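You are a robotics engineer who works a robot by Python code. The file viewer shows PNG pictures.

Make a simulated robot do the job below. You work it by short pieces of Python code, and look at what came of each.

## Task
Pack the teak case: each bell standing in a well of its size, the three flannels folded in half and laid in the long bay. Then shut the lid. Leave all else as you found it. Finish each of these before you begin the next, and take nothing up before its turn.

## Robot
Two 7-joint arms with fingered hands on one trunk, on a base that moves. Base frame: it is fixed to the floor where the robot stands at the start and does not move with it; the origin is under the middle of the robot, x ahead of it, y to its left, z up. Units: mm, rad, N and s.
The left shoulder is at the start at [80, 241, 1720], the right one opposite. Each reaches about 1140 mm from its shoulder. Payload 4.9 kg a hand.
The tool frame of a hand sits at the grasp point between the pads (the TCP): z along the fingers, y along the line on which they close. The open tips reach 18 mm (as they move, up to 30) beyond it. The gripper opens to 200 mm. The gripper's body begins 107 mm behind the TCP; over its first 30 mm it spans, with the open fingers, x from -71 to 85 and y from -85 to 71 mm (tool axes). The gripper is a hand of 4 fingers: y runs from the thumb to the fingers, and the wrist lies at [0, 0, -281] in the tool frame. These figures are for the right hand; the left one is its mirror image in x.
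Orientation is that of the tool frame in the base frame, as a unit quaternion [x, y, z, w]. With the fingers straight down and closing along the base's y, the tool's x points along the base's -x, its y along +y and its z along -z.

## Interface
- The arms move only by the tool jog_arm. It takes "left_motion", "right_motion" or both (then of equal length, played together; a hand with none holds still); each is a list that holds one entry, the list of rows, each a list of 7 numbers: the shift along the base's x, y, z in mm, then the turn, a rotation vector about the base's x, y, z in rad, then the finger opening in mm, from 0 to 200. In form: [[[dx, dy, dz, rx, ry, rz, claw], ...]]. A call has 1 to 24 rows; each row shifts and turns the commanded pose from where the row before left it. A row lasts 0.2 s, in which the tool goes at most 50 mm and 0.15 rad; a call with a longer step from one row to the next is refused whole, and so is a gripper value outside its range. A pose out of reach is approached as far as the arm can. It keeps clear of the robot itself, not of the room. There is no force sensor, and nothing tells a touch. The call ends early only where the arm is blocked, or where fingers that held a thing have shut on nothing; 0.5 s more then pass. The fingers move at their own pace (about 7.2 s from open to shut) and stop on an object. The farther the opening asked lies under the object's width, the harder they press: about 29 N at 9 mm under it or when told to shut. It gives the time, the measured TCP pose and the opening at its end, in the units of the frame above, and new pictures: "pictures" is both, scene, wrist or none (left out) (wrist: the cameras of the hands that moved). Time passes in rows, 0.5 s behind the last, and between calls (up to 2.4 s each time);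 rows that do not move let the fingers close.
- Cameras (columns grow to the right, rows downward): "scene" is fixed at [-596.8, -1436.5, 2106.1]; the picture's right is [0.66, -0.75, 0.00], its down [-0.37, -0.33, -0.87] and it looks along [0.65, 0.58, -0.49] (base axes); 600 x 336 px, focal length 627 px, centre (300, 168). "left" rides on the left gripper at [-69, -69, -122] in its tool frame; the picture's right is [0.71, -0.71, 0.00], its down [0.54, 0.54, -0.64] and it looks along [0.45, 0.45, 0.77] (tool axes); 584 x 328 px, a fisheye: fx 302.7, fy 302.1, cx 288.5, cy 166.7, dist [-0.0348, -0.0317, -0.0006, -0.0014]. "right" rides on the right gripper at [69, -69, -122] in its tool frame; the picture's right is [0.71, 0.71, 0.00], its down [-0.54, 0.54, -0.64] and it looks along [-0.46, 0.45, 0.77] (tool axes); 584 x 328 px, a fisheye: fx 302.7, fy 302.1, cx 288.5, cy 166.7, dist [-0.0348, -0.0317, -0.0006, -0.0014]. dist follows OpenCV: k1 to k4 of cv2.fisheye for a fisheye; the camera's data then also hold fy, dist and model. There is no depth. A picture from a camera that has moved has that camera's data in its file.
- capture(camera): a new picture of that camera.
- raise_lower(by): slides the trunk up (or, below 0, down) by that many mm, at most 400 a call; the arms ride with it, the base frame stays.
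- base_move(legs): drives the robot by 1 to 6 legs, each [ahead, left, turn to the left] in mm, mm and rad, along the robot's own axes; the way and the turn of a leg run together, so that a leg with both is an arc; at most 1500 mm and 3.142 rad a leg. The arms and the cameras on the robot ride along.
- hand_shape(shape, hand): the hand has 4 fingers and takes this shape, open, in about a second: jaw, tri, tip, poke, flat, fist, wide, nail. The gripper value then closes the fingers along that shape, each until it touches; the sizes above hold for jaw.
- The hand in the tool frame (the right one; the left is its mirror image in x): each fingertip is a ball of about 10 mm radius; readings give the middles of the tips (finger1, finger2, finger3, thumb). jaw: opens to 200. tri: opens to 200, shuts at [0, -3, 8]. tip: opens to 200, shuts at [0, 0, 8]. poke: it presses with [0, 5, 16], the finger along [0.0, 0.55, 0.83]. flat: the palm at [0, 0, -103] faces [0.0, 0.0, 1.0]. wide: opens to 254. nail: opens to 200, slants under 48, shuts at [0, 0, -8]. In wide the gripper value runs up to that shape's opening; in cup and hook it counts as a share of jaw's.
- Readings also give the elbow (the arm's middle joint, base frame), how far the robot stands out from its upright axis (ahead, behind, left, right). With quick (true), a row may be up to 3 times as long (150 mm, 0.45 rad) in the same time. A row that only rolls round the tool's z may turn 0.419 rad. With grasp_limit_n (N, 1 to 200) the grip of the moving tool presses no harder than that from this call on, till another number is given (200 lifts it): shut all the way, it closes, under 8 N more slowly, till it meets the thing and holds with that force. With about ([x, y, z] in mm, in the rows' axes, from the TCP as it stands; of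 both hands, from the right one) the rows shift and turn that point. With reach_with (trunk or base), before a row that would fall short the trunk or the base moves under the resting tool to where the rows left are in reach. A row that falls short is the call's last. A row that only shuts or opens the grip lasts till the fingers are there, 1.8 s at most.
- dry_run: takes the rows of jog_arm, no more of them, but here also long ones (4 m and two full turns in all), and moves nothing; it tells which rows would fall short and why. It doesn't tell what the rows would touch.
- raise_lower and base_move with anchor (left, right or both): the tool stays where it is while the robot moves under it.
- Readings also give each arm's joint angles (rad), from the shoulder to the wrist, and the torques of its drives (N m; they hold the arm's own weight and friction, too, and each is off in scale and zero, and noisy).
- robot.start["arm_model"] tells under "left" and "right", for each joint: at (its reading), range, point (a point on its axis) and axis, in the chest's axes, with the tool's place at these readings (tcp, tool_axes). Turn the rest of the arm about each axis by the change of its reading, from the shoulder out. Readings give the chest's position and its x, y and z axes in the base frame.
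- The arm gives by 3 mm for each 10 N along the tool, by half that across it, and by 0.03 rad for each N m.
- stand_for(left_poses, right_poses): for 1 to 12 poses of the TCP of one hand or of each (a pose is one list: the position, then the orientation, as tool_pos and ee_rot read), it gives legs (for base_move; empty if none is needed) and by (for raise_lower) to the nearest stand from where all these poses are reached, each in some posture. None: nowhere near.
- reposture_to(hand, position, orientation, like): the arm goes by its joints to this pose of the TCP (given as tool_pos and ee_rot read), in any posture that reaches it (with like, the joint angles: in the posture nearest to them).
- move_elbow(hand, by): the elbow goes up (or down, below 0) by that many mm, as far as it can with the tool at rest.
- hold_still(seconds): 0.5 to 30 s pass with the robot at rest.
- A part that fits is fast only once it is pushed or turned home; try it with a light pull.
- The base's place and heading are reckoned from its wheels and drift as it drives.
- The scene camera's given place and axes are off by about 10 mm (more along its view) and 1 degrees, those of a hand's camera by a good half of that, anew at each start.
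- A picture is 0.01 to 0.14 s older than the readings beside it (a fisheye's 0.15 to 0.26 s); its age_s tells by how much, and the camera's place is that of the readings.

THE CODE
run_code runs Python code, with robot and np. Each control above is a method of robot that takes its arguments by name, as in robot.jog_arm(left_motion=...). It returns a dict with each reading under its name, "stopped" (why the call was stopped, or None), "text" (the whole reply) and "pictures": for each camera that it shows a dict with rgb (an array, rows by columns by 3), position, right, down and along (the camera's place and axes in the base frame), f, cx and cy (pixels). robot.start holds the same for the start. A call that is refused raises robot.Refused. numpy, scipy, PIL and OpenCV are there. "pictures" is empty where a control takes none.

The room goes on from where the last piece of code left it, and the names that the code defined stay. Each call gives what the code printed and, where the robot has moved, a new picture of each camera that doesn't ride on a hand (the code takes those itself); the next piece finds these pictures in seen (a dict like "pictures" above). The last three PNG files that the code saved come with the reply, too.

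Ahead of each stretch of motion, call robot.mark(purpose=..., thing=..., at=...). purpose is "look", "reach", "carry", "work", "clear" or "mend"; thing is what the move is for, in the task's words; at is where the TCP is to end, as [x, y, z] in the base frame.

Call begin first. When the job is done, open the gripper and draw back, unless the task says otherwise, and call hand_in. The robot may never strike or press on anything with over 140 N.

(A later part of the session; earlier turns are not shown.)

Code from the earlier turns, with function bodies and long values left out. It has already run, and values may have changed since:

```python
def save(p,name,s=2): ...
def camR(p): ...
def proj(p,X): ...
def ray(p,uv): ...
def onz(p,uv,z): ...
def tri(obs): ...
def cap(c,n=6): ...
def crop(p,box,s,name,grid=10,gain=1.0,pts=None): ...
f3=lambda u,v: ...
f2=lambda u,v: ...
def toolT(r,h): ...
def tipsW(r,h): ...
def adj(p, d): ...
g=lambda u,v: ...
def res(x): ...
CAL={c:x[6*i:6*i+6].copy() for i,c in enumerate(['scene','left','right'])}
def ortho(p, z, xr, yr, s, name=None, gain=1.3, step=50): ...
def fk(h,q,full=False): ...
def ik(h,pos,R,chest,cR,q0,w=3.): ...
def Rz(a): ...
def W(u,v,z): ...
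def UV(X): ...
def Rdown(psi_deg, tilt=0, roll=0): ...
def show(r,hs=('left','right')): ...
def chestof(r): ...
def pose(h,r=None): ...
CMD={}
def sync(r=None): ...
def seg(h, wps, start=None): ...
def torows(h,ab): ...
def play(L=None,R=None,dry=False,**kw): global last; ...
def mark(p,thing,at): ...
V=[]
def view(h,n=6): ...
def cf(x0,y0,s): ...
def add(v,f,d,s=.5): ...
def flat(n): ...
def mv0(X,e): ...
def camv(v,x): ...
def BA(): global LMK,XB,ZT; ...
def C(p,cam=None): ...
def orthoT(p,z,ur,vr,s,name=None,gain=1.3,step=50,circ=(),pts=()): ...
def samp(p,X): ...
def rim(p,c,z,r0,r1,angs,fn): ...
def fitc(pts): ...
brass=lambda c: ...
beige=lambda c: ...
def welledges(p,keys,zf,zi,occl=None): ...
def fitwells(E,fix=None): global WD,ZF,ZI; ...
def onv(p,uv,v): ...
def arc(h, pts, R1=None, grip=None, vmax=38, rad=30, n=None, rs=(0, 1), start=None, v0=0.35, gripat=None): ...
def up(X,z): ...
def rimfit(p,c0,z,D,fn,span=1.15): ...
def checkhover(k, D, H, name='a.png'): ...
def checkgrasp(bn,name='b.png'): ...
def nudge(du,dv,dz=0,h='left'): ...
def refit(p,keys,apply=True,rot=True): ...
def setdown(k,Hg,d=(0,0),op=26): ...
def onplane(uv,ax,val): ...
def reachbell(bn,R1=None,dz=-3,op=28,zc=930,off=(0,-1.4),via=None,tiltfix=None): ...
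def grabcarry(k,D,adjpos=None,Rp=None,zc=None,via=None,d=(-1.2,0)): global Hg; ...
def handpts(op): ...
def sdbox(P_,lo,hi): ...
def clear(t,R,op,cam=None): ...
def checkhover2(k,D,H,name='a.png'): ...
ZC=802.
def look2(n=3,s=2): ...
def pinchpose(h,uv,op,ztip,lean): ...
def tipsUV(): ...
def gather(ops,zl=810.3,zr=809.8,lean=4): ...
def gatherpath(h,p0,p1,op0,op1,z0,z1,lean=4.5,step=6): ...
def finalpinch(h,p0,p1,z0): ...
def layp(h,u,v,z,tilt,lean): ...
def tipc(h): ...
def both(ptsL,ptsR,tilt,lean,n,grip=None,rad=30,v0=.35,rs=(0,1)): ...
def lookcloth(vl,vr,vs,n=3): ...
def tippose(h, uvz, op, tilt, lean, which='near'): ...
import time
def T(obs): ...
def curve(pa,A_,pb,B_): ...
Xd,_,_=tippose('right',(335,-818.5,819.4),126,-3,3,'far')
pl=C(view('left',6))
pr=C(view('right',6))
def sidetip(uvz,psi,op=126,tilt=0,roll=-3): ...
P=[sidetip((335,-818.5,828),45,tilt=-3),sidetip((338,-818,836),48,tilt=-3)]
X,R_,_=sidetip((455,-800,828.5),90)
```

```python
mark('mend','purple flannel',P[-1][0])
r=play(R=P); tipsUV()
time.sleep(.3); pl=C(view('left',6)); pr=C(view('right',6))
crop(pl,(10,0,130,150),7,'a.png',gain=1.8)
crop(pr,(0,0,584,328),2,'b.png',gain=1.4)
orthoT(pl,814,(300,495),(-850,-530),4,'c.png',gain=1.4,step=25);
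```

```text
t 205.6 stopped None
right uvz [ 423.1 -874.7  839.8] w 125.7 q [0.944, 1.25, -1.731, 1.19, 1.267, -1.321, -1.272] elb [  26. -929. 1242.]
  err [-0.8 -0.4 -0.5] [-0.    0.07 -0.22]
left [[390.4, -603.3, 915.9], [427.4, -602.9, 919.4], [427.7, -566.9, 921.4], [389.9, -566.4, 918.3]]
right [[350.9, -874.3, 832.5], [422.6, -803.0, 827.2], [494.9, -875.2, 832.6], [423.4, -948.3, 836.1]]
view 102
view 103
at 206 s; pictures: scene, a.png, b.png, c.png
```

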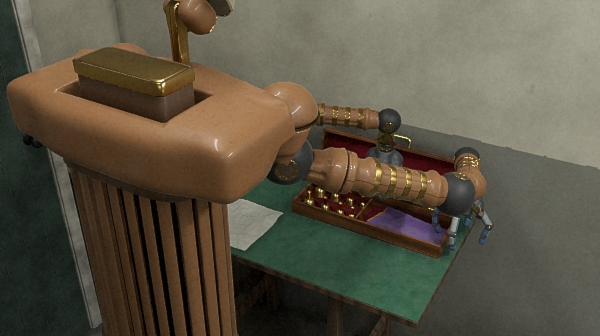

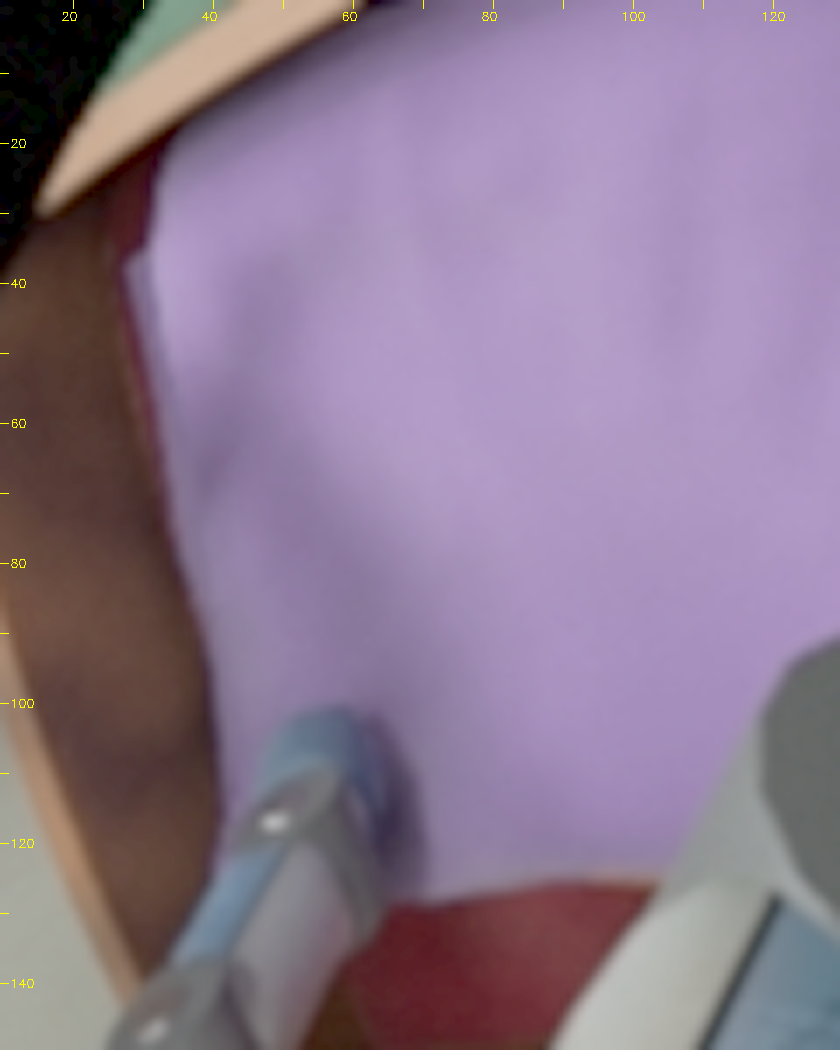

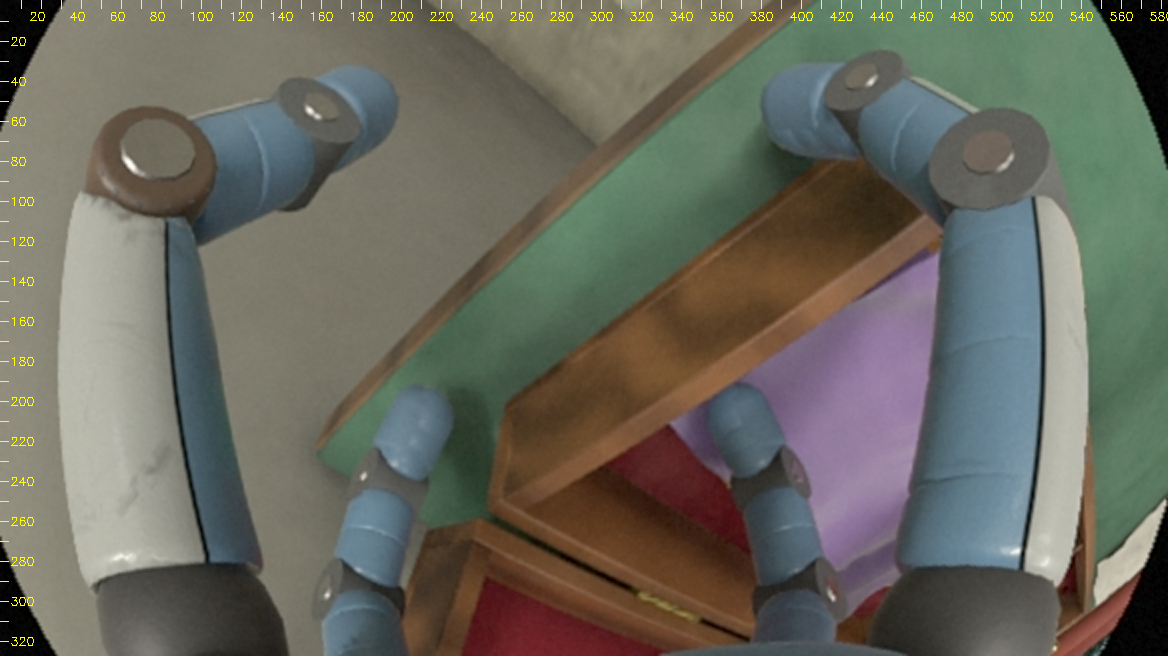

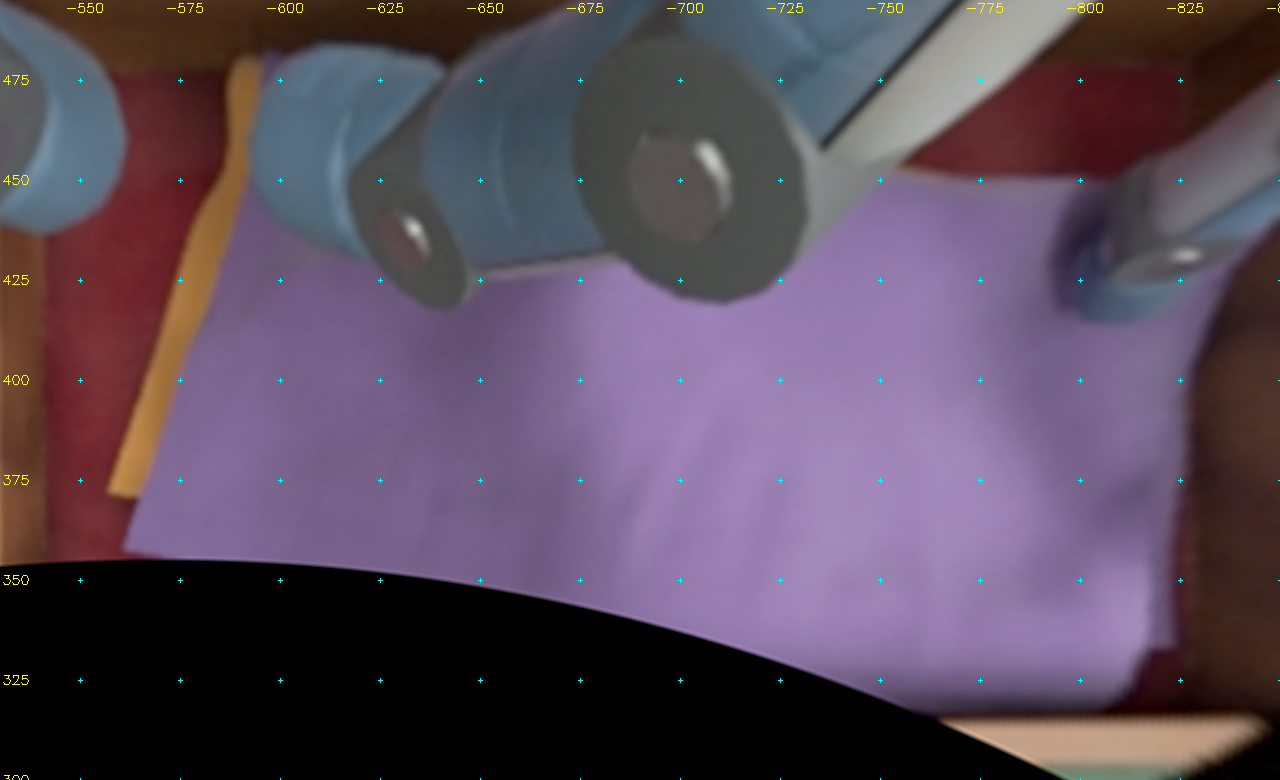

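```python
P=[sidetip((u,-802+(u-424)*.12,828.2),90) for u in (428,434,440,446,451)]
mark('mend','purple flannel',P[-1][0])
r=play(R=P); tipsUV()
time.sleep(.3); pl=C(view('left',6)); pr=C(view('right',6))
crop(pl,(10,0,130,160),6,'a.png',gain=1.8)
crop(pr,(0,0,584,328),2,'b.png',gain=1.4)
orthoT(pl,814,(300,495),(-850,-530),4,'c.png',gain=1.4,step=25);
```

```text
t 207.0 stopped None
right uvz [ 450.  -870.8  839.3] w 126.1 q [0.869, 1.244, -1.7, 1.077, 1.281, -1.318, -1.318] elb [  49. -907. 1242.]
  err [-1.1  0.2 -0.7] [-0.    0.07 -0.22]
left [[390.5, -603.3, 916.0], [427.5, -603.0, 919.5], [427.8, -567.0, 921.5], [390.0, -566.4, 918.4]]
right [[377.7, -870.4, 832.0], [450.1, -799.1, 826.7], [521.7, -871.4, 832.1], [450.3, -944.4, 835.6]]
view 104
view 105
at 207 s; pictures: scene, a.png, b.png, c.png
```

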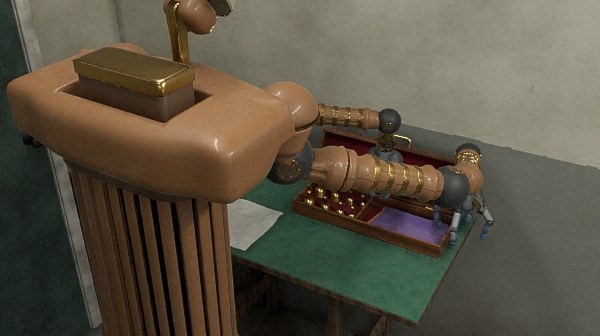

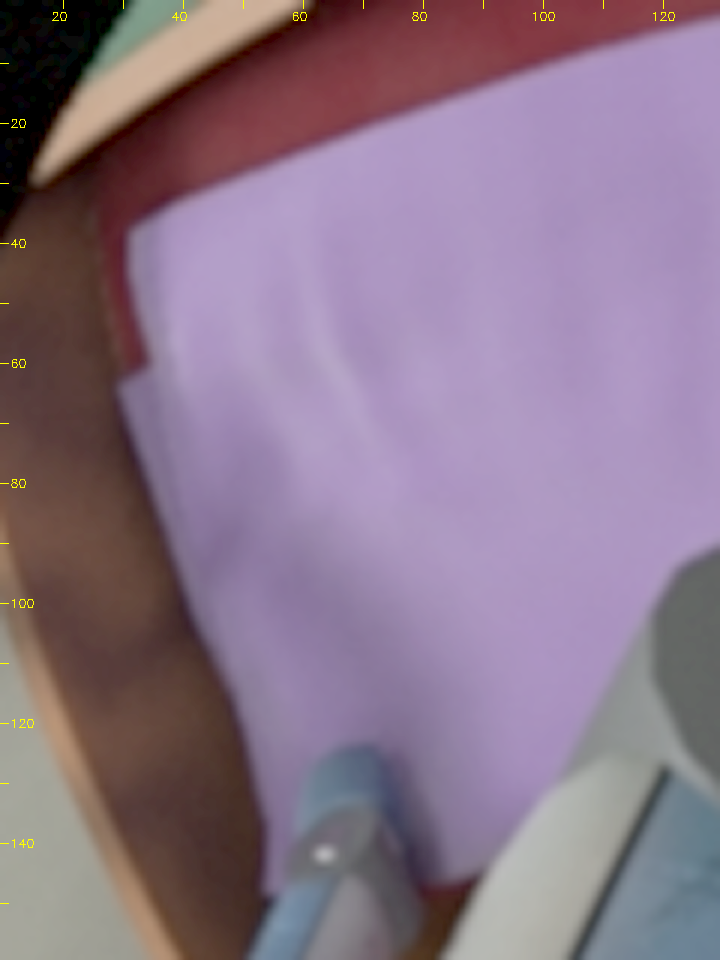

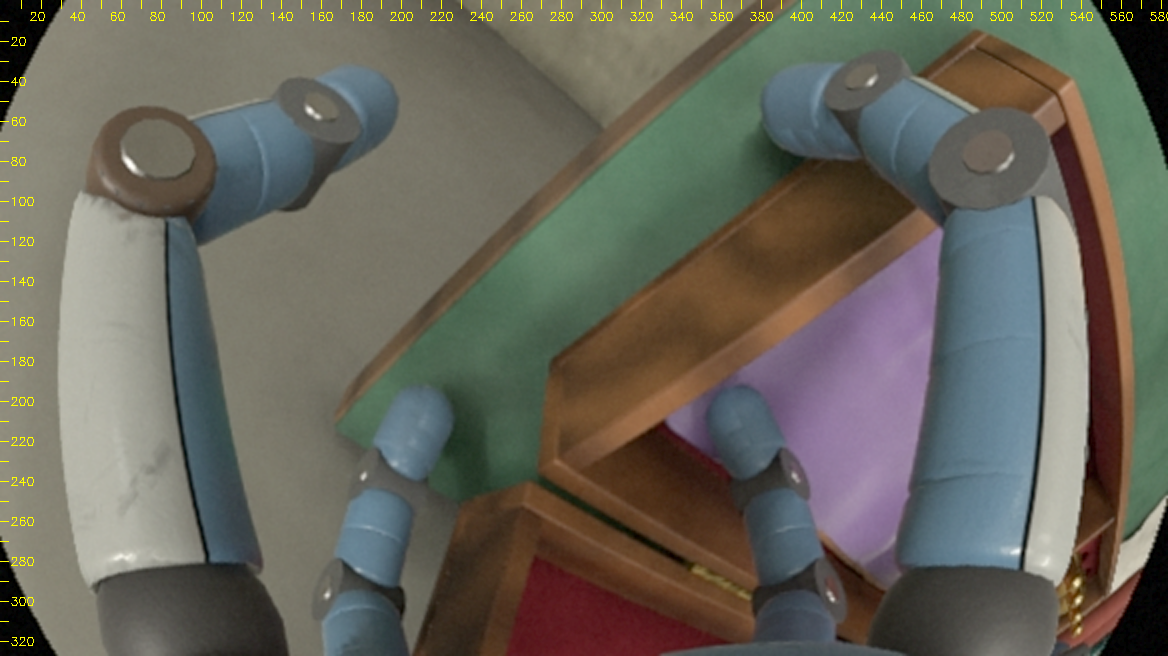

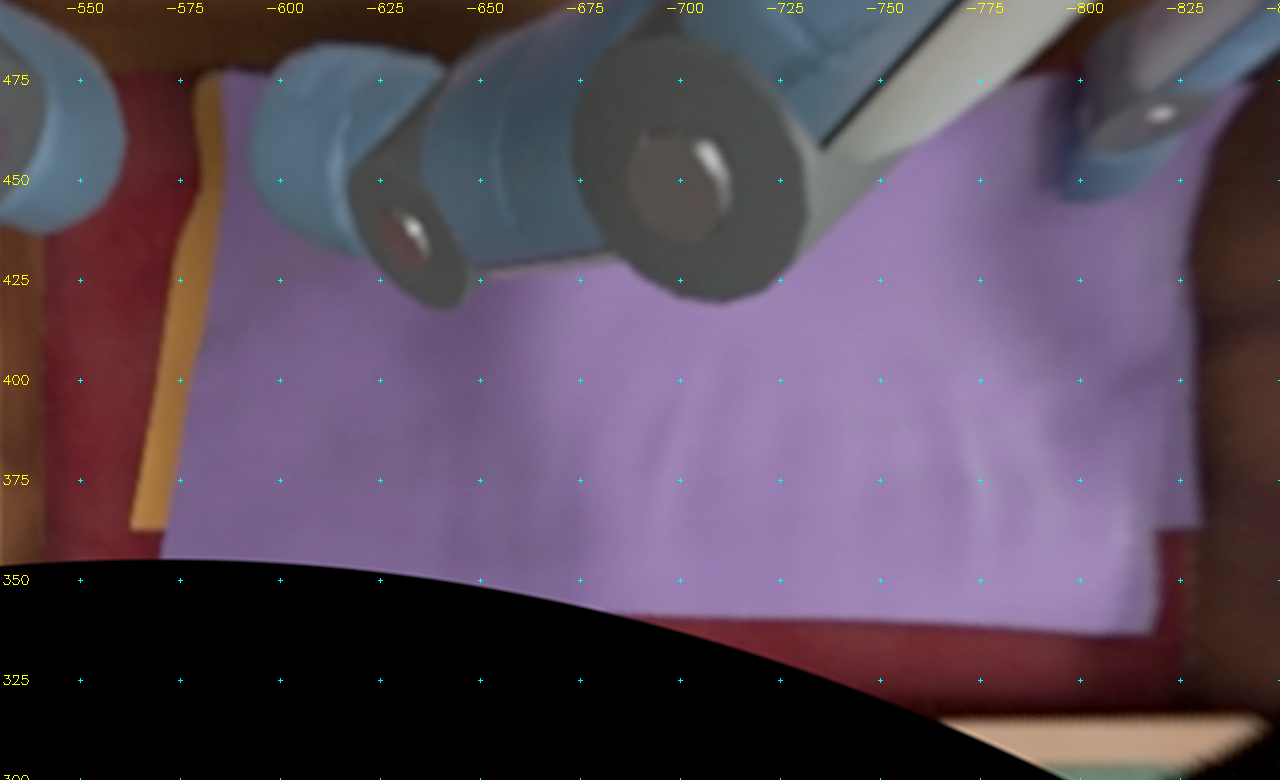

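```python
P=[sidetip(p,90) for p in [(451,-799,837),(446,-799,846),(432,-800,843),(424,-801,834),(427,-801,829),(434,-801,828.2),(441,-801,828.2),(447,-801,828.2),(452,-801,828.2),(456,-801,828.2)]]
print([min(clear(p[0],p[1],126,'right').values()) for p in P])
mark('mend','purple flannel',P[-1][0])
r=play(R=P); tipsUV()
time.sleep(.3); pl=C(view('left',6)); pr=C(view('right',6))
crop(pl,(10,0,130,160),6,'a.png',gain=1.8)
crop(pr,(0,0,584,328),2,'b.png',gain=1.4)
orthoT(pl,814,(300,495),(-850,-530),4,'c.png',gain=1.4,step=25);
```

```text
[8.6, 9.0, 10.9, 12.6, 11.9, 11.6, 10.8, 10.6, 10.2, 9.7]
t 209.4 stopped None
right uvz [ 455.  -873.9  839.1] w 126.1 q [0.855, 1.244, -1.693, 1.047, 1.286, -1.316, -1.335] elb [  54. -903. 1242.]
  err [-0.9 -0.6 -0.9] [-0.    0.07 -0.22]
left [[390.3, -603.4, 916.1], [427.3, -603.0, 919.6], [427.5, -567.0, 921.6], [389.8, -566.4, 918.5]]
right [[382.8, -873.5, 831.8], [455.2, -802.2, 826.5], [526.8, -874.5, 831.9], [455.3, -947.5, 835.4]]
view 106
view 107
at 209 s; pictures: scene, a.png, b.png, c.png
```

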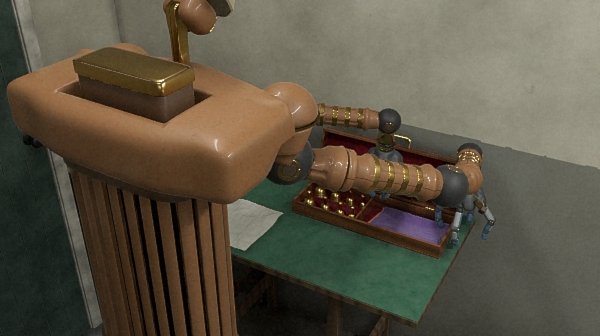

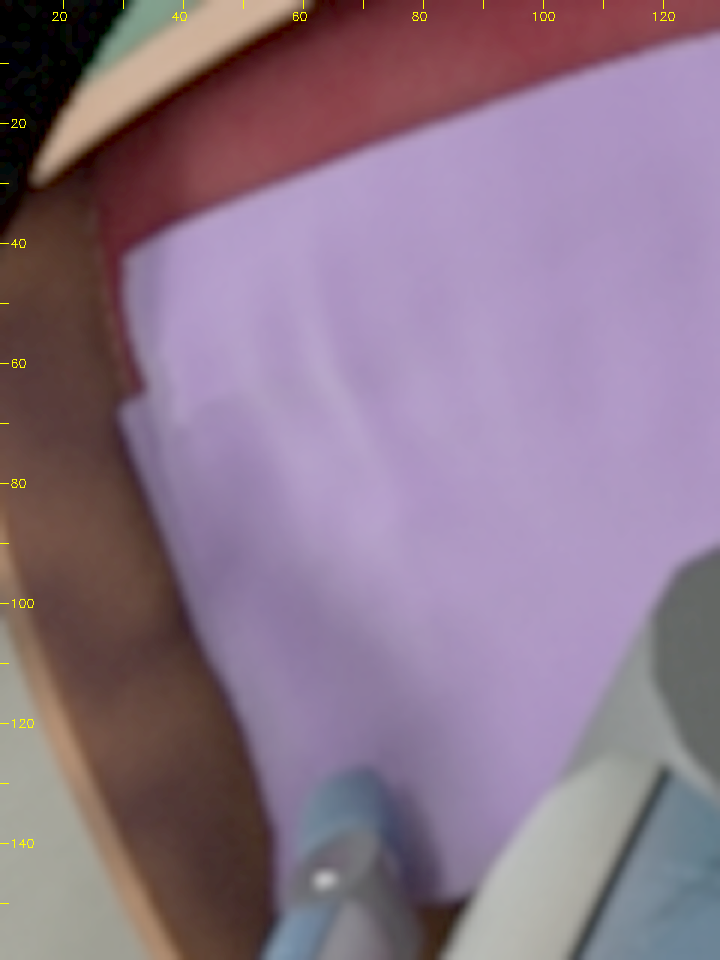

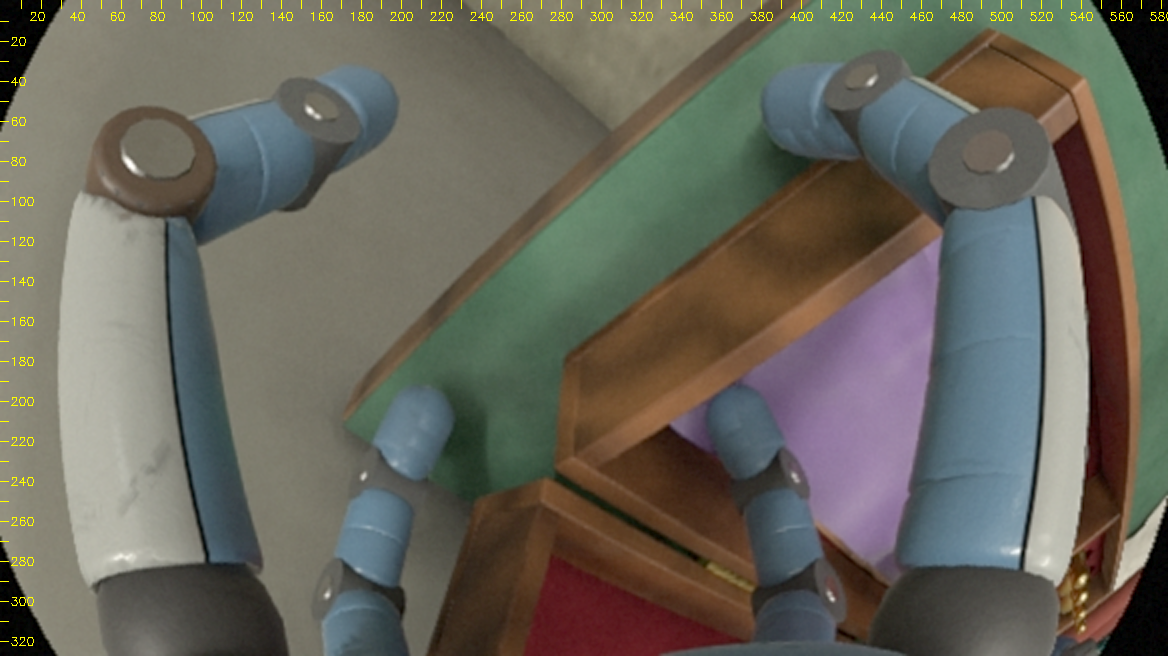

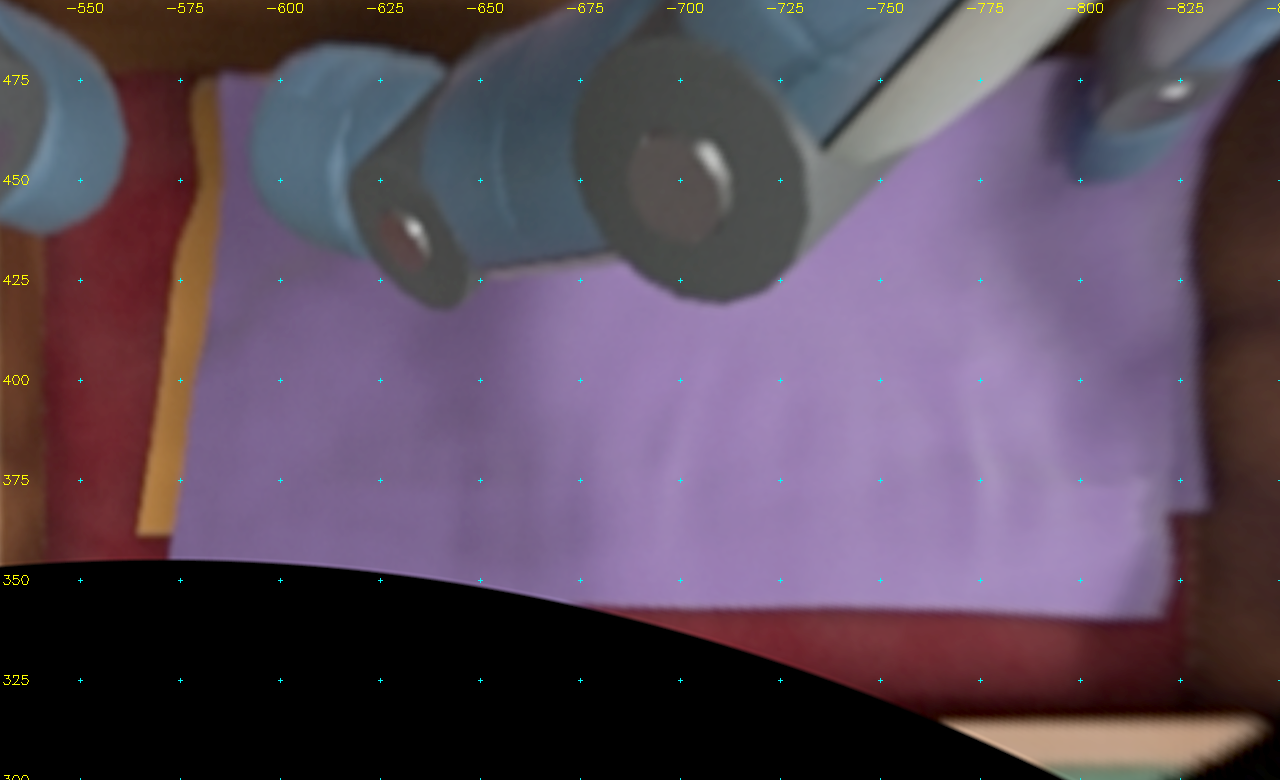

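```python
XR,RR,_=pinchpose('right',(132,-246),126,830,4.5)
RL=Rdown(-45,8,4); XL=W(120,-95,915)
t0=CMD['right'][0]
Rr=arc('right',[W(446,-874,895),W(300,-720,925),W(140,-360,890),XR+[0,0,25],XR],R1=RR,grip=126,n=24,rad=70,rs=(.1,.7),v0=.55)
Ll=arc('left',[W(300,-470,940),XL],R1=RL,grip=32,n=22,rad=100,v0=.45)
Ll=Ll+[Ll[-1]]*2
print([round(float(np.linalg.norm((a[0]-b[0])[:2]))) for a,b in zip(Ll,Rr)])
print([min(clear(p[0],p[1],126,'right').values()) for p in Rr])
print([UV(p[0]).round().tolist() for p in Rr[:8]])
play(L=Ll,R=Rr,dry=True)
```

```text
[301, 308, 310, 309, 307, 306, 306, 306, 304, 302, 299, 295, 290, 285, 279, 273, 266, 259, 251, 241, 232, 222, 206, 202]
[9.9, 5.3, -4.3, 1.1, 21.6, 43.5, 52.5, 56.3, 52.3, 50.5, 48.0, 45.6, 45.7, 48.4, 53.2, 59.8, 68.8, 77.6, 85.9, 92.6, 97.6, 99.9, 98.0, 96.1]
[[452.0, -873.0, 858.0], [443.0, -867.0, 876.0], [430.0, -855.0, 891.0], [412.0, -838.0, 901.0], [393.0, -818.0, 906.0], [372.0, -796.0, 910.0], [349.0, -772.0, 915.0], [326.0, -746.0, 919.0]]
every row is in reach
left fingertips at the last pose, as now bent (base frame): [[548.0, -17.0, 903.0], [584.0, -10.0, 908.0], [576.0, 26.0, 911.0], [540.0, 19.0, 906.0]]
right fingertips at the last pose, as now bent (base frame): [[551.0, -153.0, 829.0], [652.0, -133.0, 829.0], [672.0, -233.0, 837.0], [572.0, -254.0, 837.0]]
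at 209 s; pictures: scene
```

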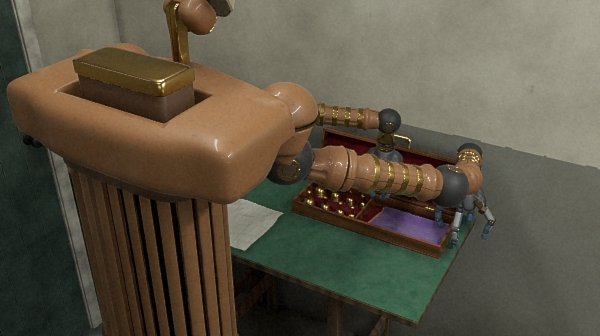

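```python
Rr=arc('right',[W(448,-875,878),W(370,-873,910),W(250,-680,920),W(140,-360,890),XR+[0,0,25],XR],R1=RR,grip=126,n=24,rad=60,rs=(.15,.7),v0=.55)
Ll=arc('left',[W(300,-470,940),XL],R1=RL,grip=32,n=22,rad=100,v0=.45)
Ll=Ll+[Ll[-1]]*2
print([round(float(np.linalg.norm((a[0]-b[0])[:2]))) for a,b in zip(Ll,Rr)])
cl=[min(clear(p[0],p[1],126,'right').values()) for p in Rr]; print(cl)
if min(cl)>8:
    mark('reach','white flannel',XR)
    r=play(L=Ll,R=Rr); tipsUV()
    pl,pr=look2()
```

```text
[302, 314, 327, 339, 344, 342, 337, 333, 329, 326, 321, 315, 308, 301, 293, 284, 275, 266, 256, 245, 234, 223, 207, 202]
[11.3, 13.1, 17.3, 29.4, 43.8, 46.2, 48.6, 45.8, 46.5, 48.2, 50.9, 52.5, 51.9, 55.3, 61.7, 66.5, 73.5, 80.7, 87.8, 93.3, 97.3, 100.0, 98.1, 96.1]
t 215.3 stopped None
left uvz [121.  -93.2 914.4] w 32.3 q [1.302, 1.25, -2.049, 2.45, 0.852, -1.56, 0.483] elb [ -79.  268. 1230.]
right uvz [ 131.3 -296.7  841.8] w 126.1 q [0.321, 0.99, -1.775, 1.915, 0.956, -1.674, 0.838] elb [ 114. -691. 1137.]
  err [ 0.6  2.  -0.6] [-0.24  0.37 -0.1 ]
  err [-0.8 -0.  -0.2] [ 0.02 -0.17 -0.08]
left [[104.0, -111.1, 902.6], [140.7, -110.7, 908.4], [140.8, -74.7, 910.2], [103.3, -74.2, 904.8]]
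right [[80.7, -245.9, 830.2], [182.4, -246.4, 829.1], [182.0, -347.9, 838.9], [79.8, -349.3, 838.3]]
view 108
view 109
at 215 s; pictures: scene, a.png, b.png, c.png
```

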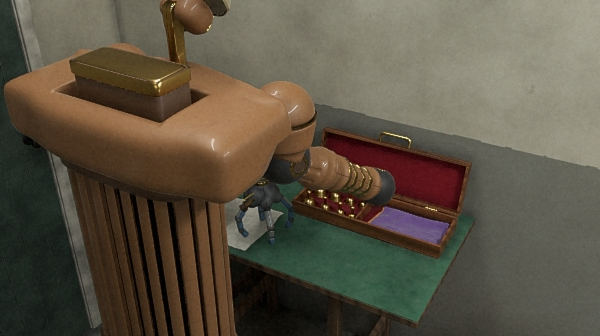

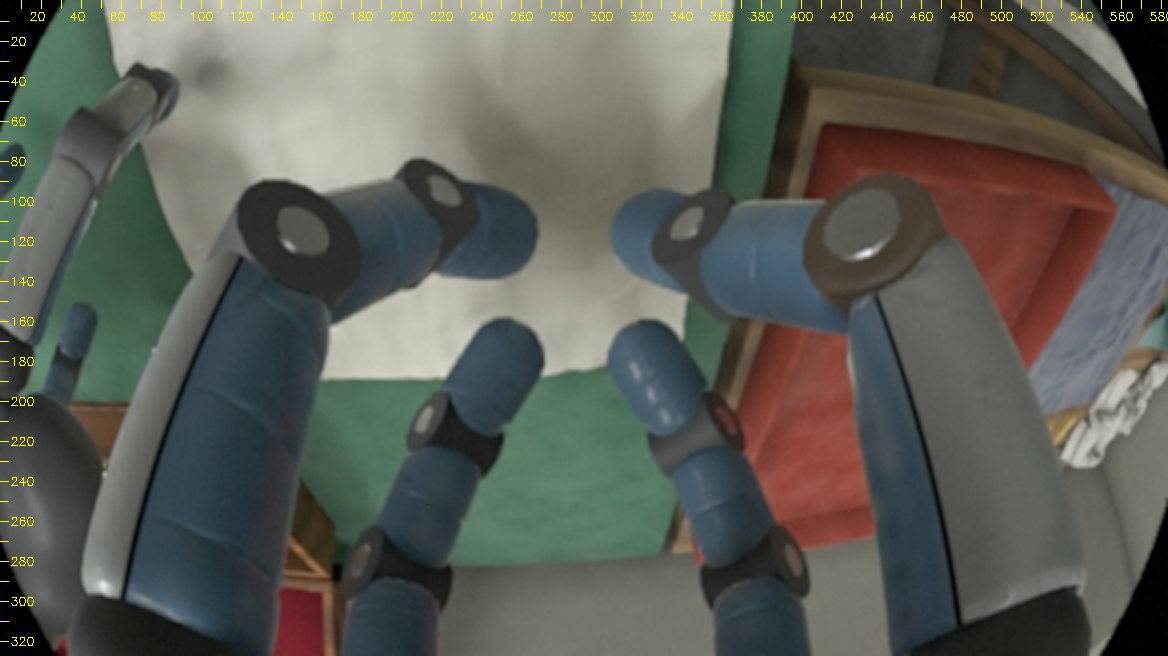

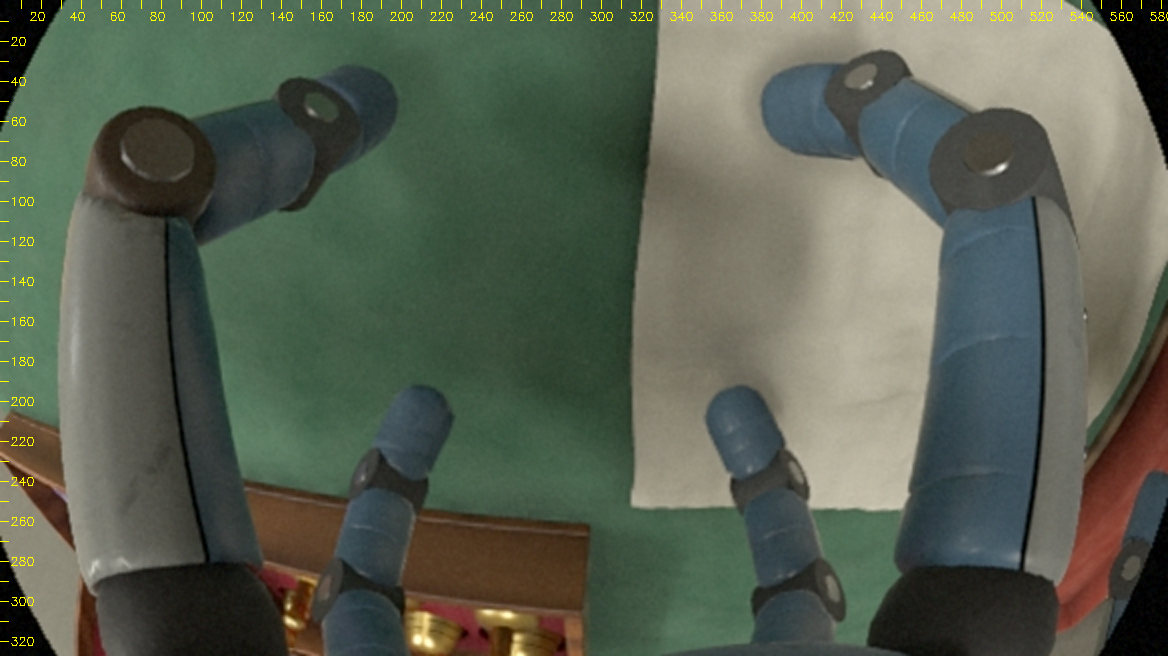

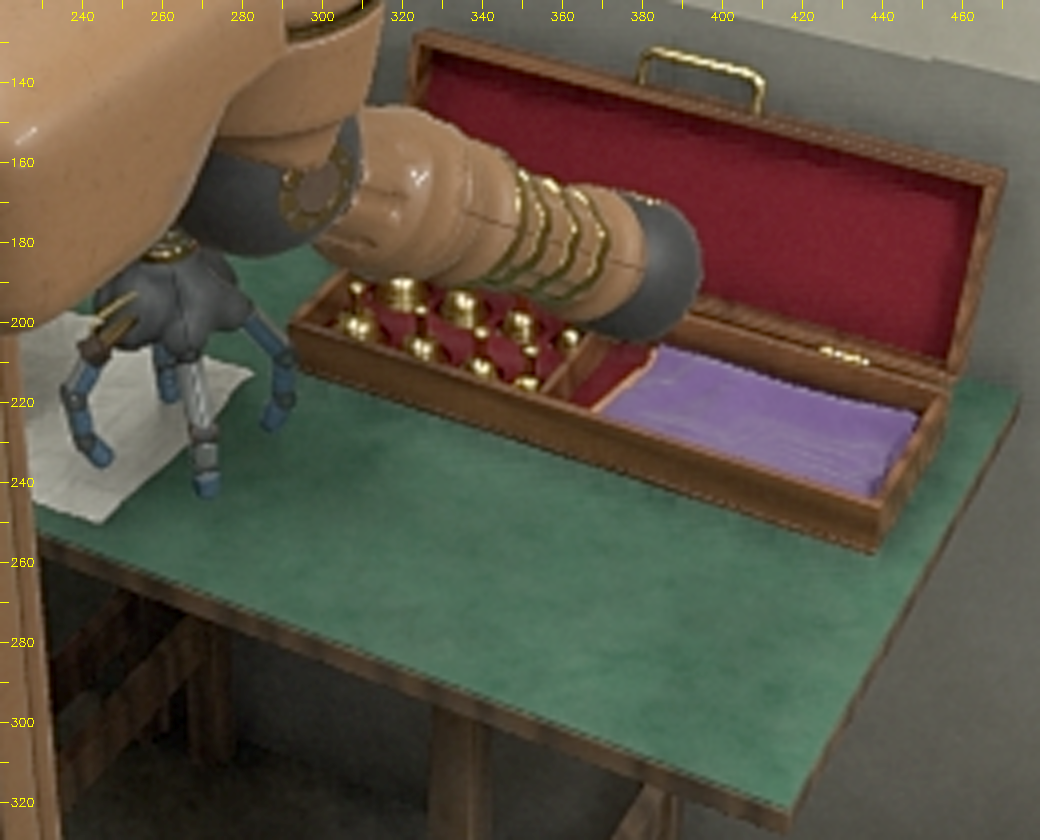

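```python
Xa,Ra,_=tippose('right',(81,-246,814),126,.6,4.5); Xb,_,_=tippose('right',(81,-246,808.8),126,.6,4.5); Xc,_,_=tippose('right',(81,-536,808.8),126,.6,4.5)
Rr=seg('right',[(Xa,Ra,126,2,'i'),(Xb,None,None,2),(Xc,None,None,16,'io')])
XL,RL,_=tippose('left',(77,-346,832),126,13,5)
Ll=seg('left',[(None,None,32,2),(None,None,126,2)])
Ll+=arc('left',[W(125,-230,900),XL],R1=RL,grip=126,n=16,rad=80,v0=.5,start=Ll[-1])
print([round(float(np.linalg.norm((a[0]-b[0])[:2]))) for a,b in zip(Ll,Rr)])
mark('carry','white flannel',Xc)
r=play(L=Ll,R=Rr,grasp_limit_n=200); tipsUV()
pl,pr=look2()
orthoT(adj(cap('scene',8),CAL['scene']),ZC,(-20,320),(-650,-250),3,'c.png',gain=1.2,step=25);
```

```text
[202, 202, 202, 202, 205, 209, 213, 218, 223, 229, 236, 242, 249, 256, 263, 270, 277, 282, 288, 292]
t 220.5 stopped None
left uvz [ 125.1 -293.3  856.2] w 125.4 q [0.789, 0.962, -2.026, 2.272, 0.607, -1.756, 0.805] elb [  48.   98. 1119.]
right uvz [ 131.5 -585.8  822.9] w 126.1 q [1.038, 1.196, -2.119, 2.18, 0.92, -1.44, 0.51] elb [ -18. -943. 1206.]
  err [0.2 2.1 0.4] [-0.19  0.13 -0.23]
  err [-1.1  0.8  1.5] [ 0.8   0.62 -0.3 ]
left [[76.8, -343.6, 832.2], [178.0, -344.2, 856.1], [175.4, -242.1, 864.3], [76.8, -241.6, 841.8]]
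right [[81.1, -534.7, 812.2], [183.4, -536.1, 811.9], [182.1, -637.2, 819.1], [79.9, -638.2, 818.6]]
view 110
view 111
at 221 s; pictures: scene, a.png, b.png, c.png
```

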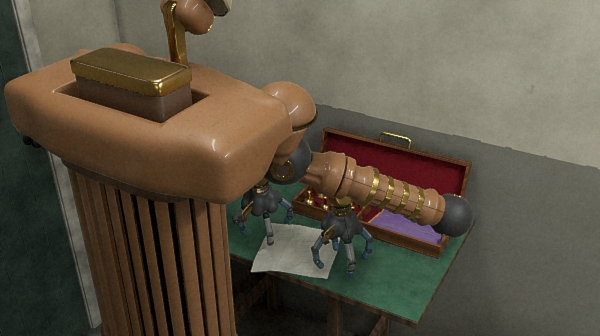

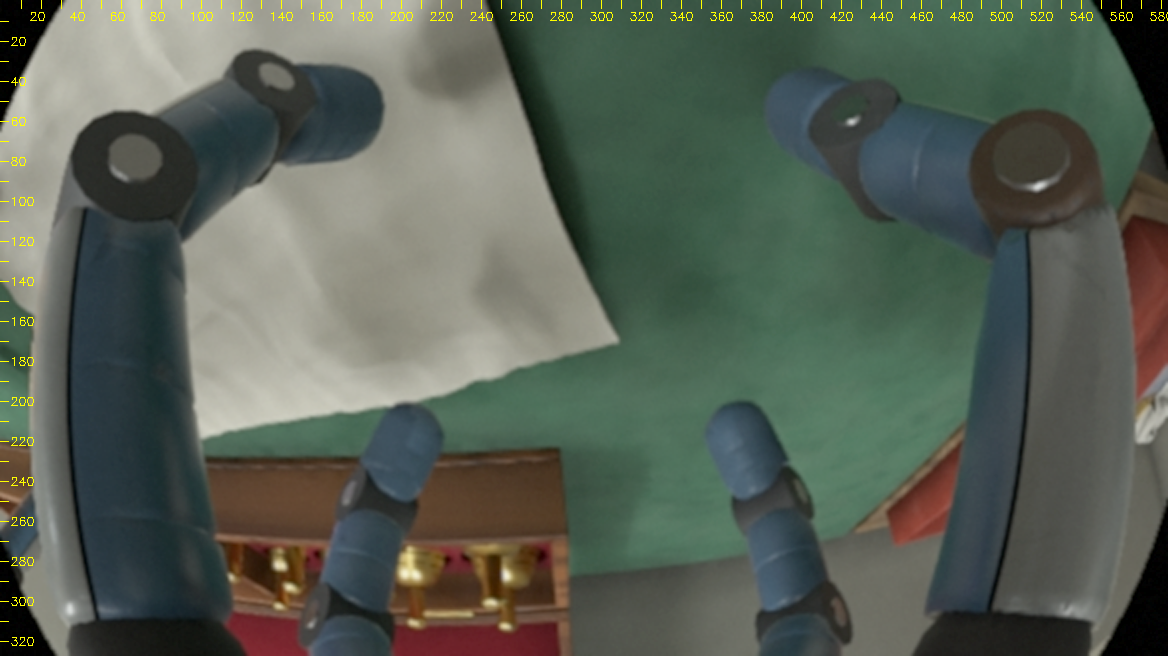

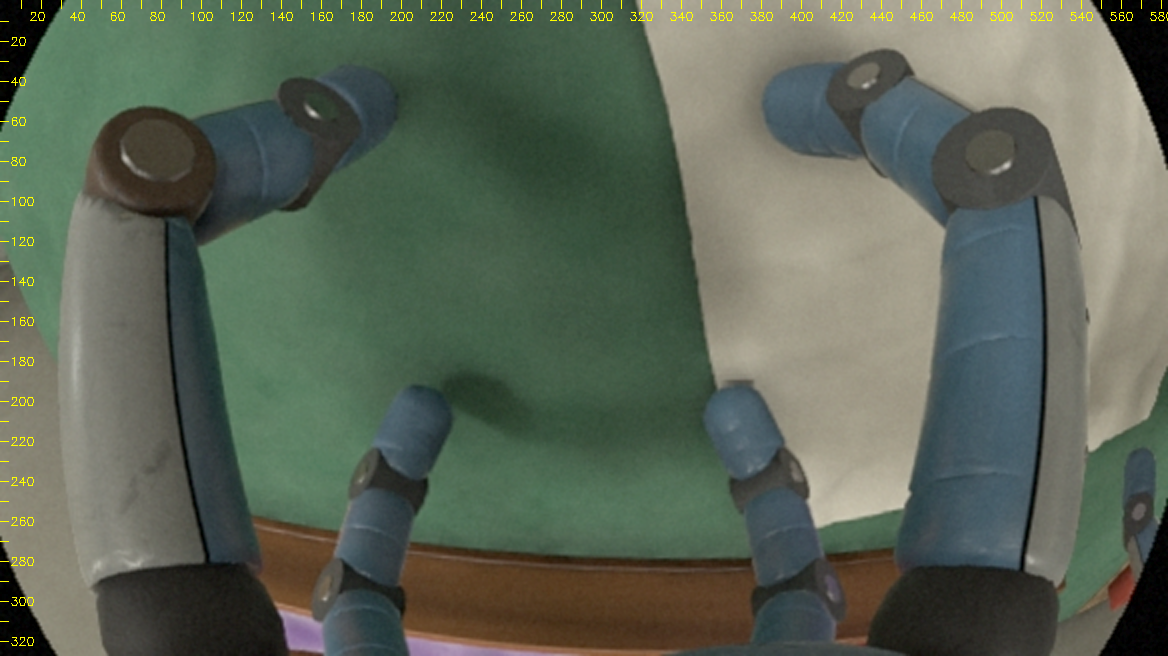

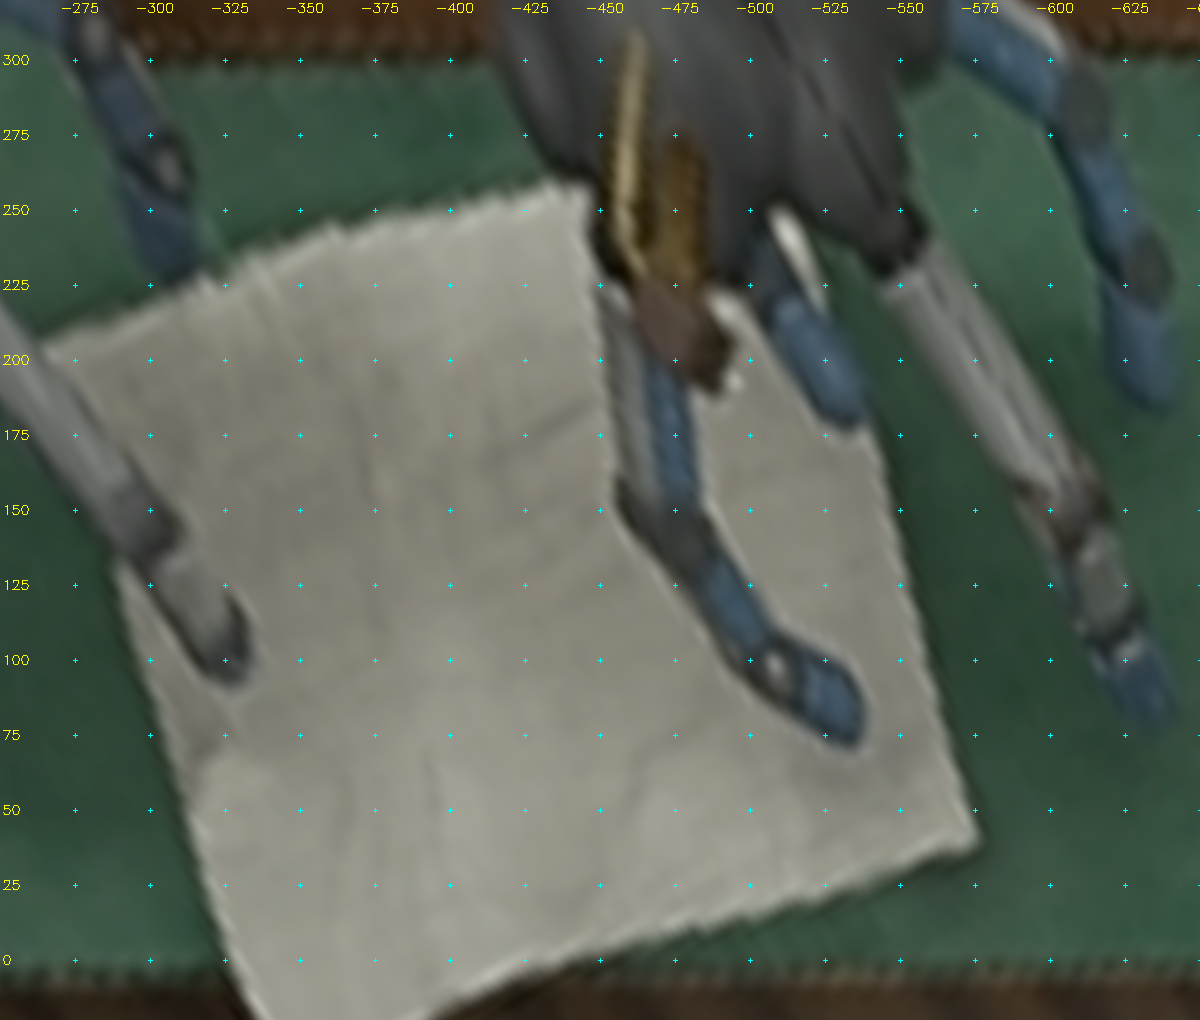

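```python
ps=adj(cap('scene',8),CAL['scene'])
orthoT(ps,ZC,(-70,320),(-650,-230),2.5,'a.png',gain=1.2,step=25)
orthoT(pl,ZC,(-10,320),(-560,-230),3,'b.png',gain=1.2,step=25)
orthoT(pr,ZC,(-10,320),(-620,-290),3,'c.png',gain=1.2,step=25)
for uv in [(309,171),(243,0),(275,95),(200,200),(102,218)]: print('L',uv,UV(onz(pl,uv,ZC)).round(1))
for uv in [(318,0),(337,70),(356,188),(408,263),(454,254)]: print('R',uv,UV(onz(pr,uv,ZC)).round(1))
```

```text
L (309, 171) [ 208.4 -268.4  802. ]
L (243, 0) [  64.6 -310.1  802. ]
L (275, 95) [ 128.1 -294.9  802. ]
L (200, 200) [ 243.6 -365.8  802. ]
L (102, 218) [ 276.  -493.9  802. ]
R (318, 0) [  57.2 -573.7  802. ]
R (337, 70) [  93.  -563.5  802. ]
R (356, 188) [ 174.1 -544.3  802. ]
R (408, 263) [ 271.6 -478.1  802. ]
R (454, 254) [ 260.8 -431.6  802. ]
at 221 s; pictures: a.png, b.png, c.png
```

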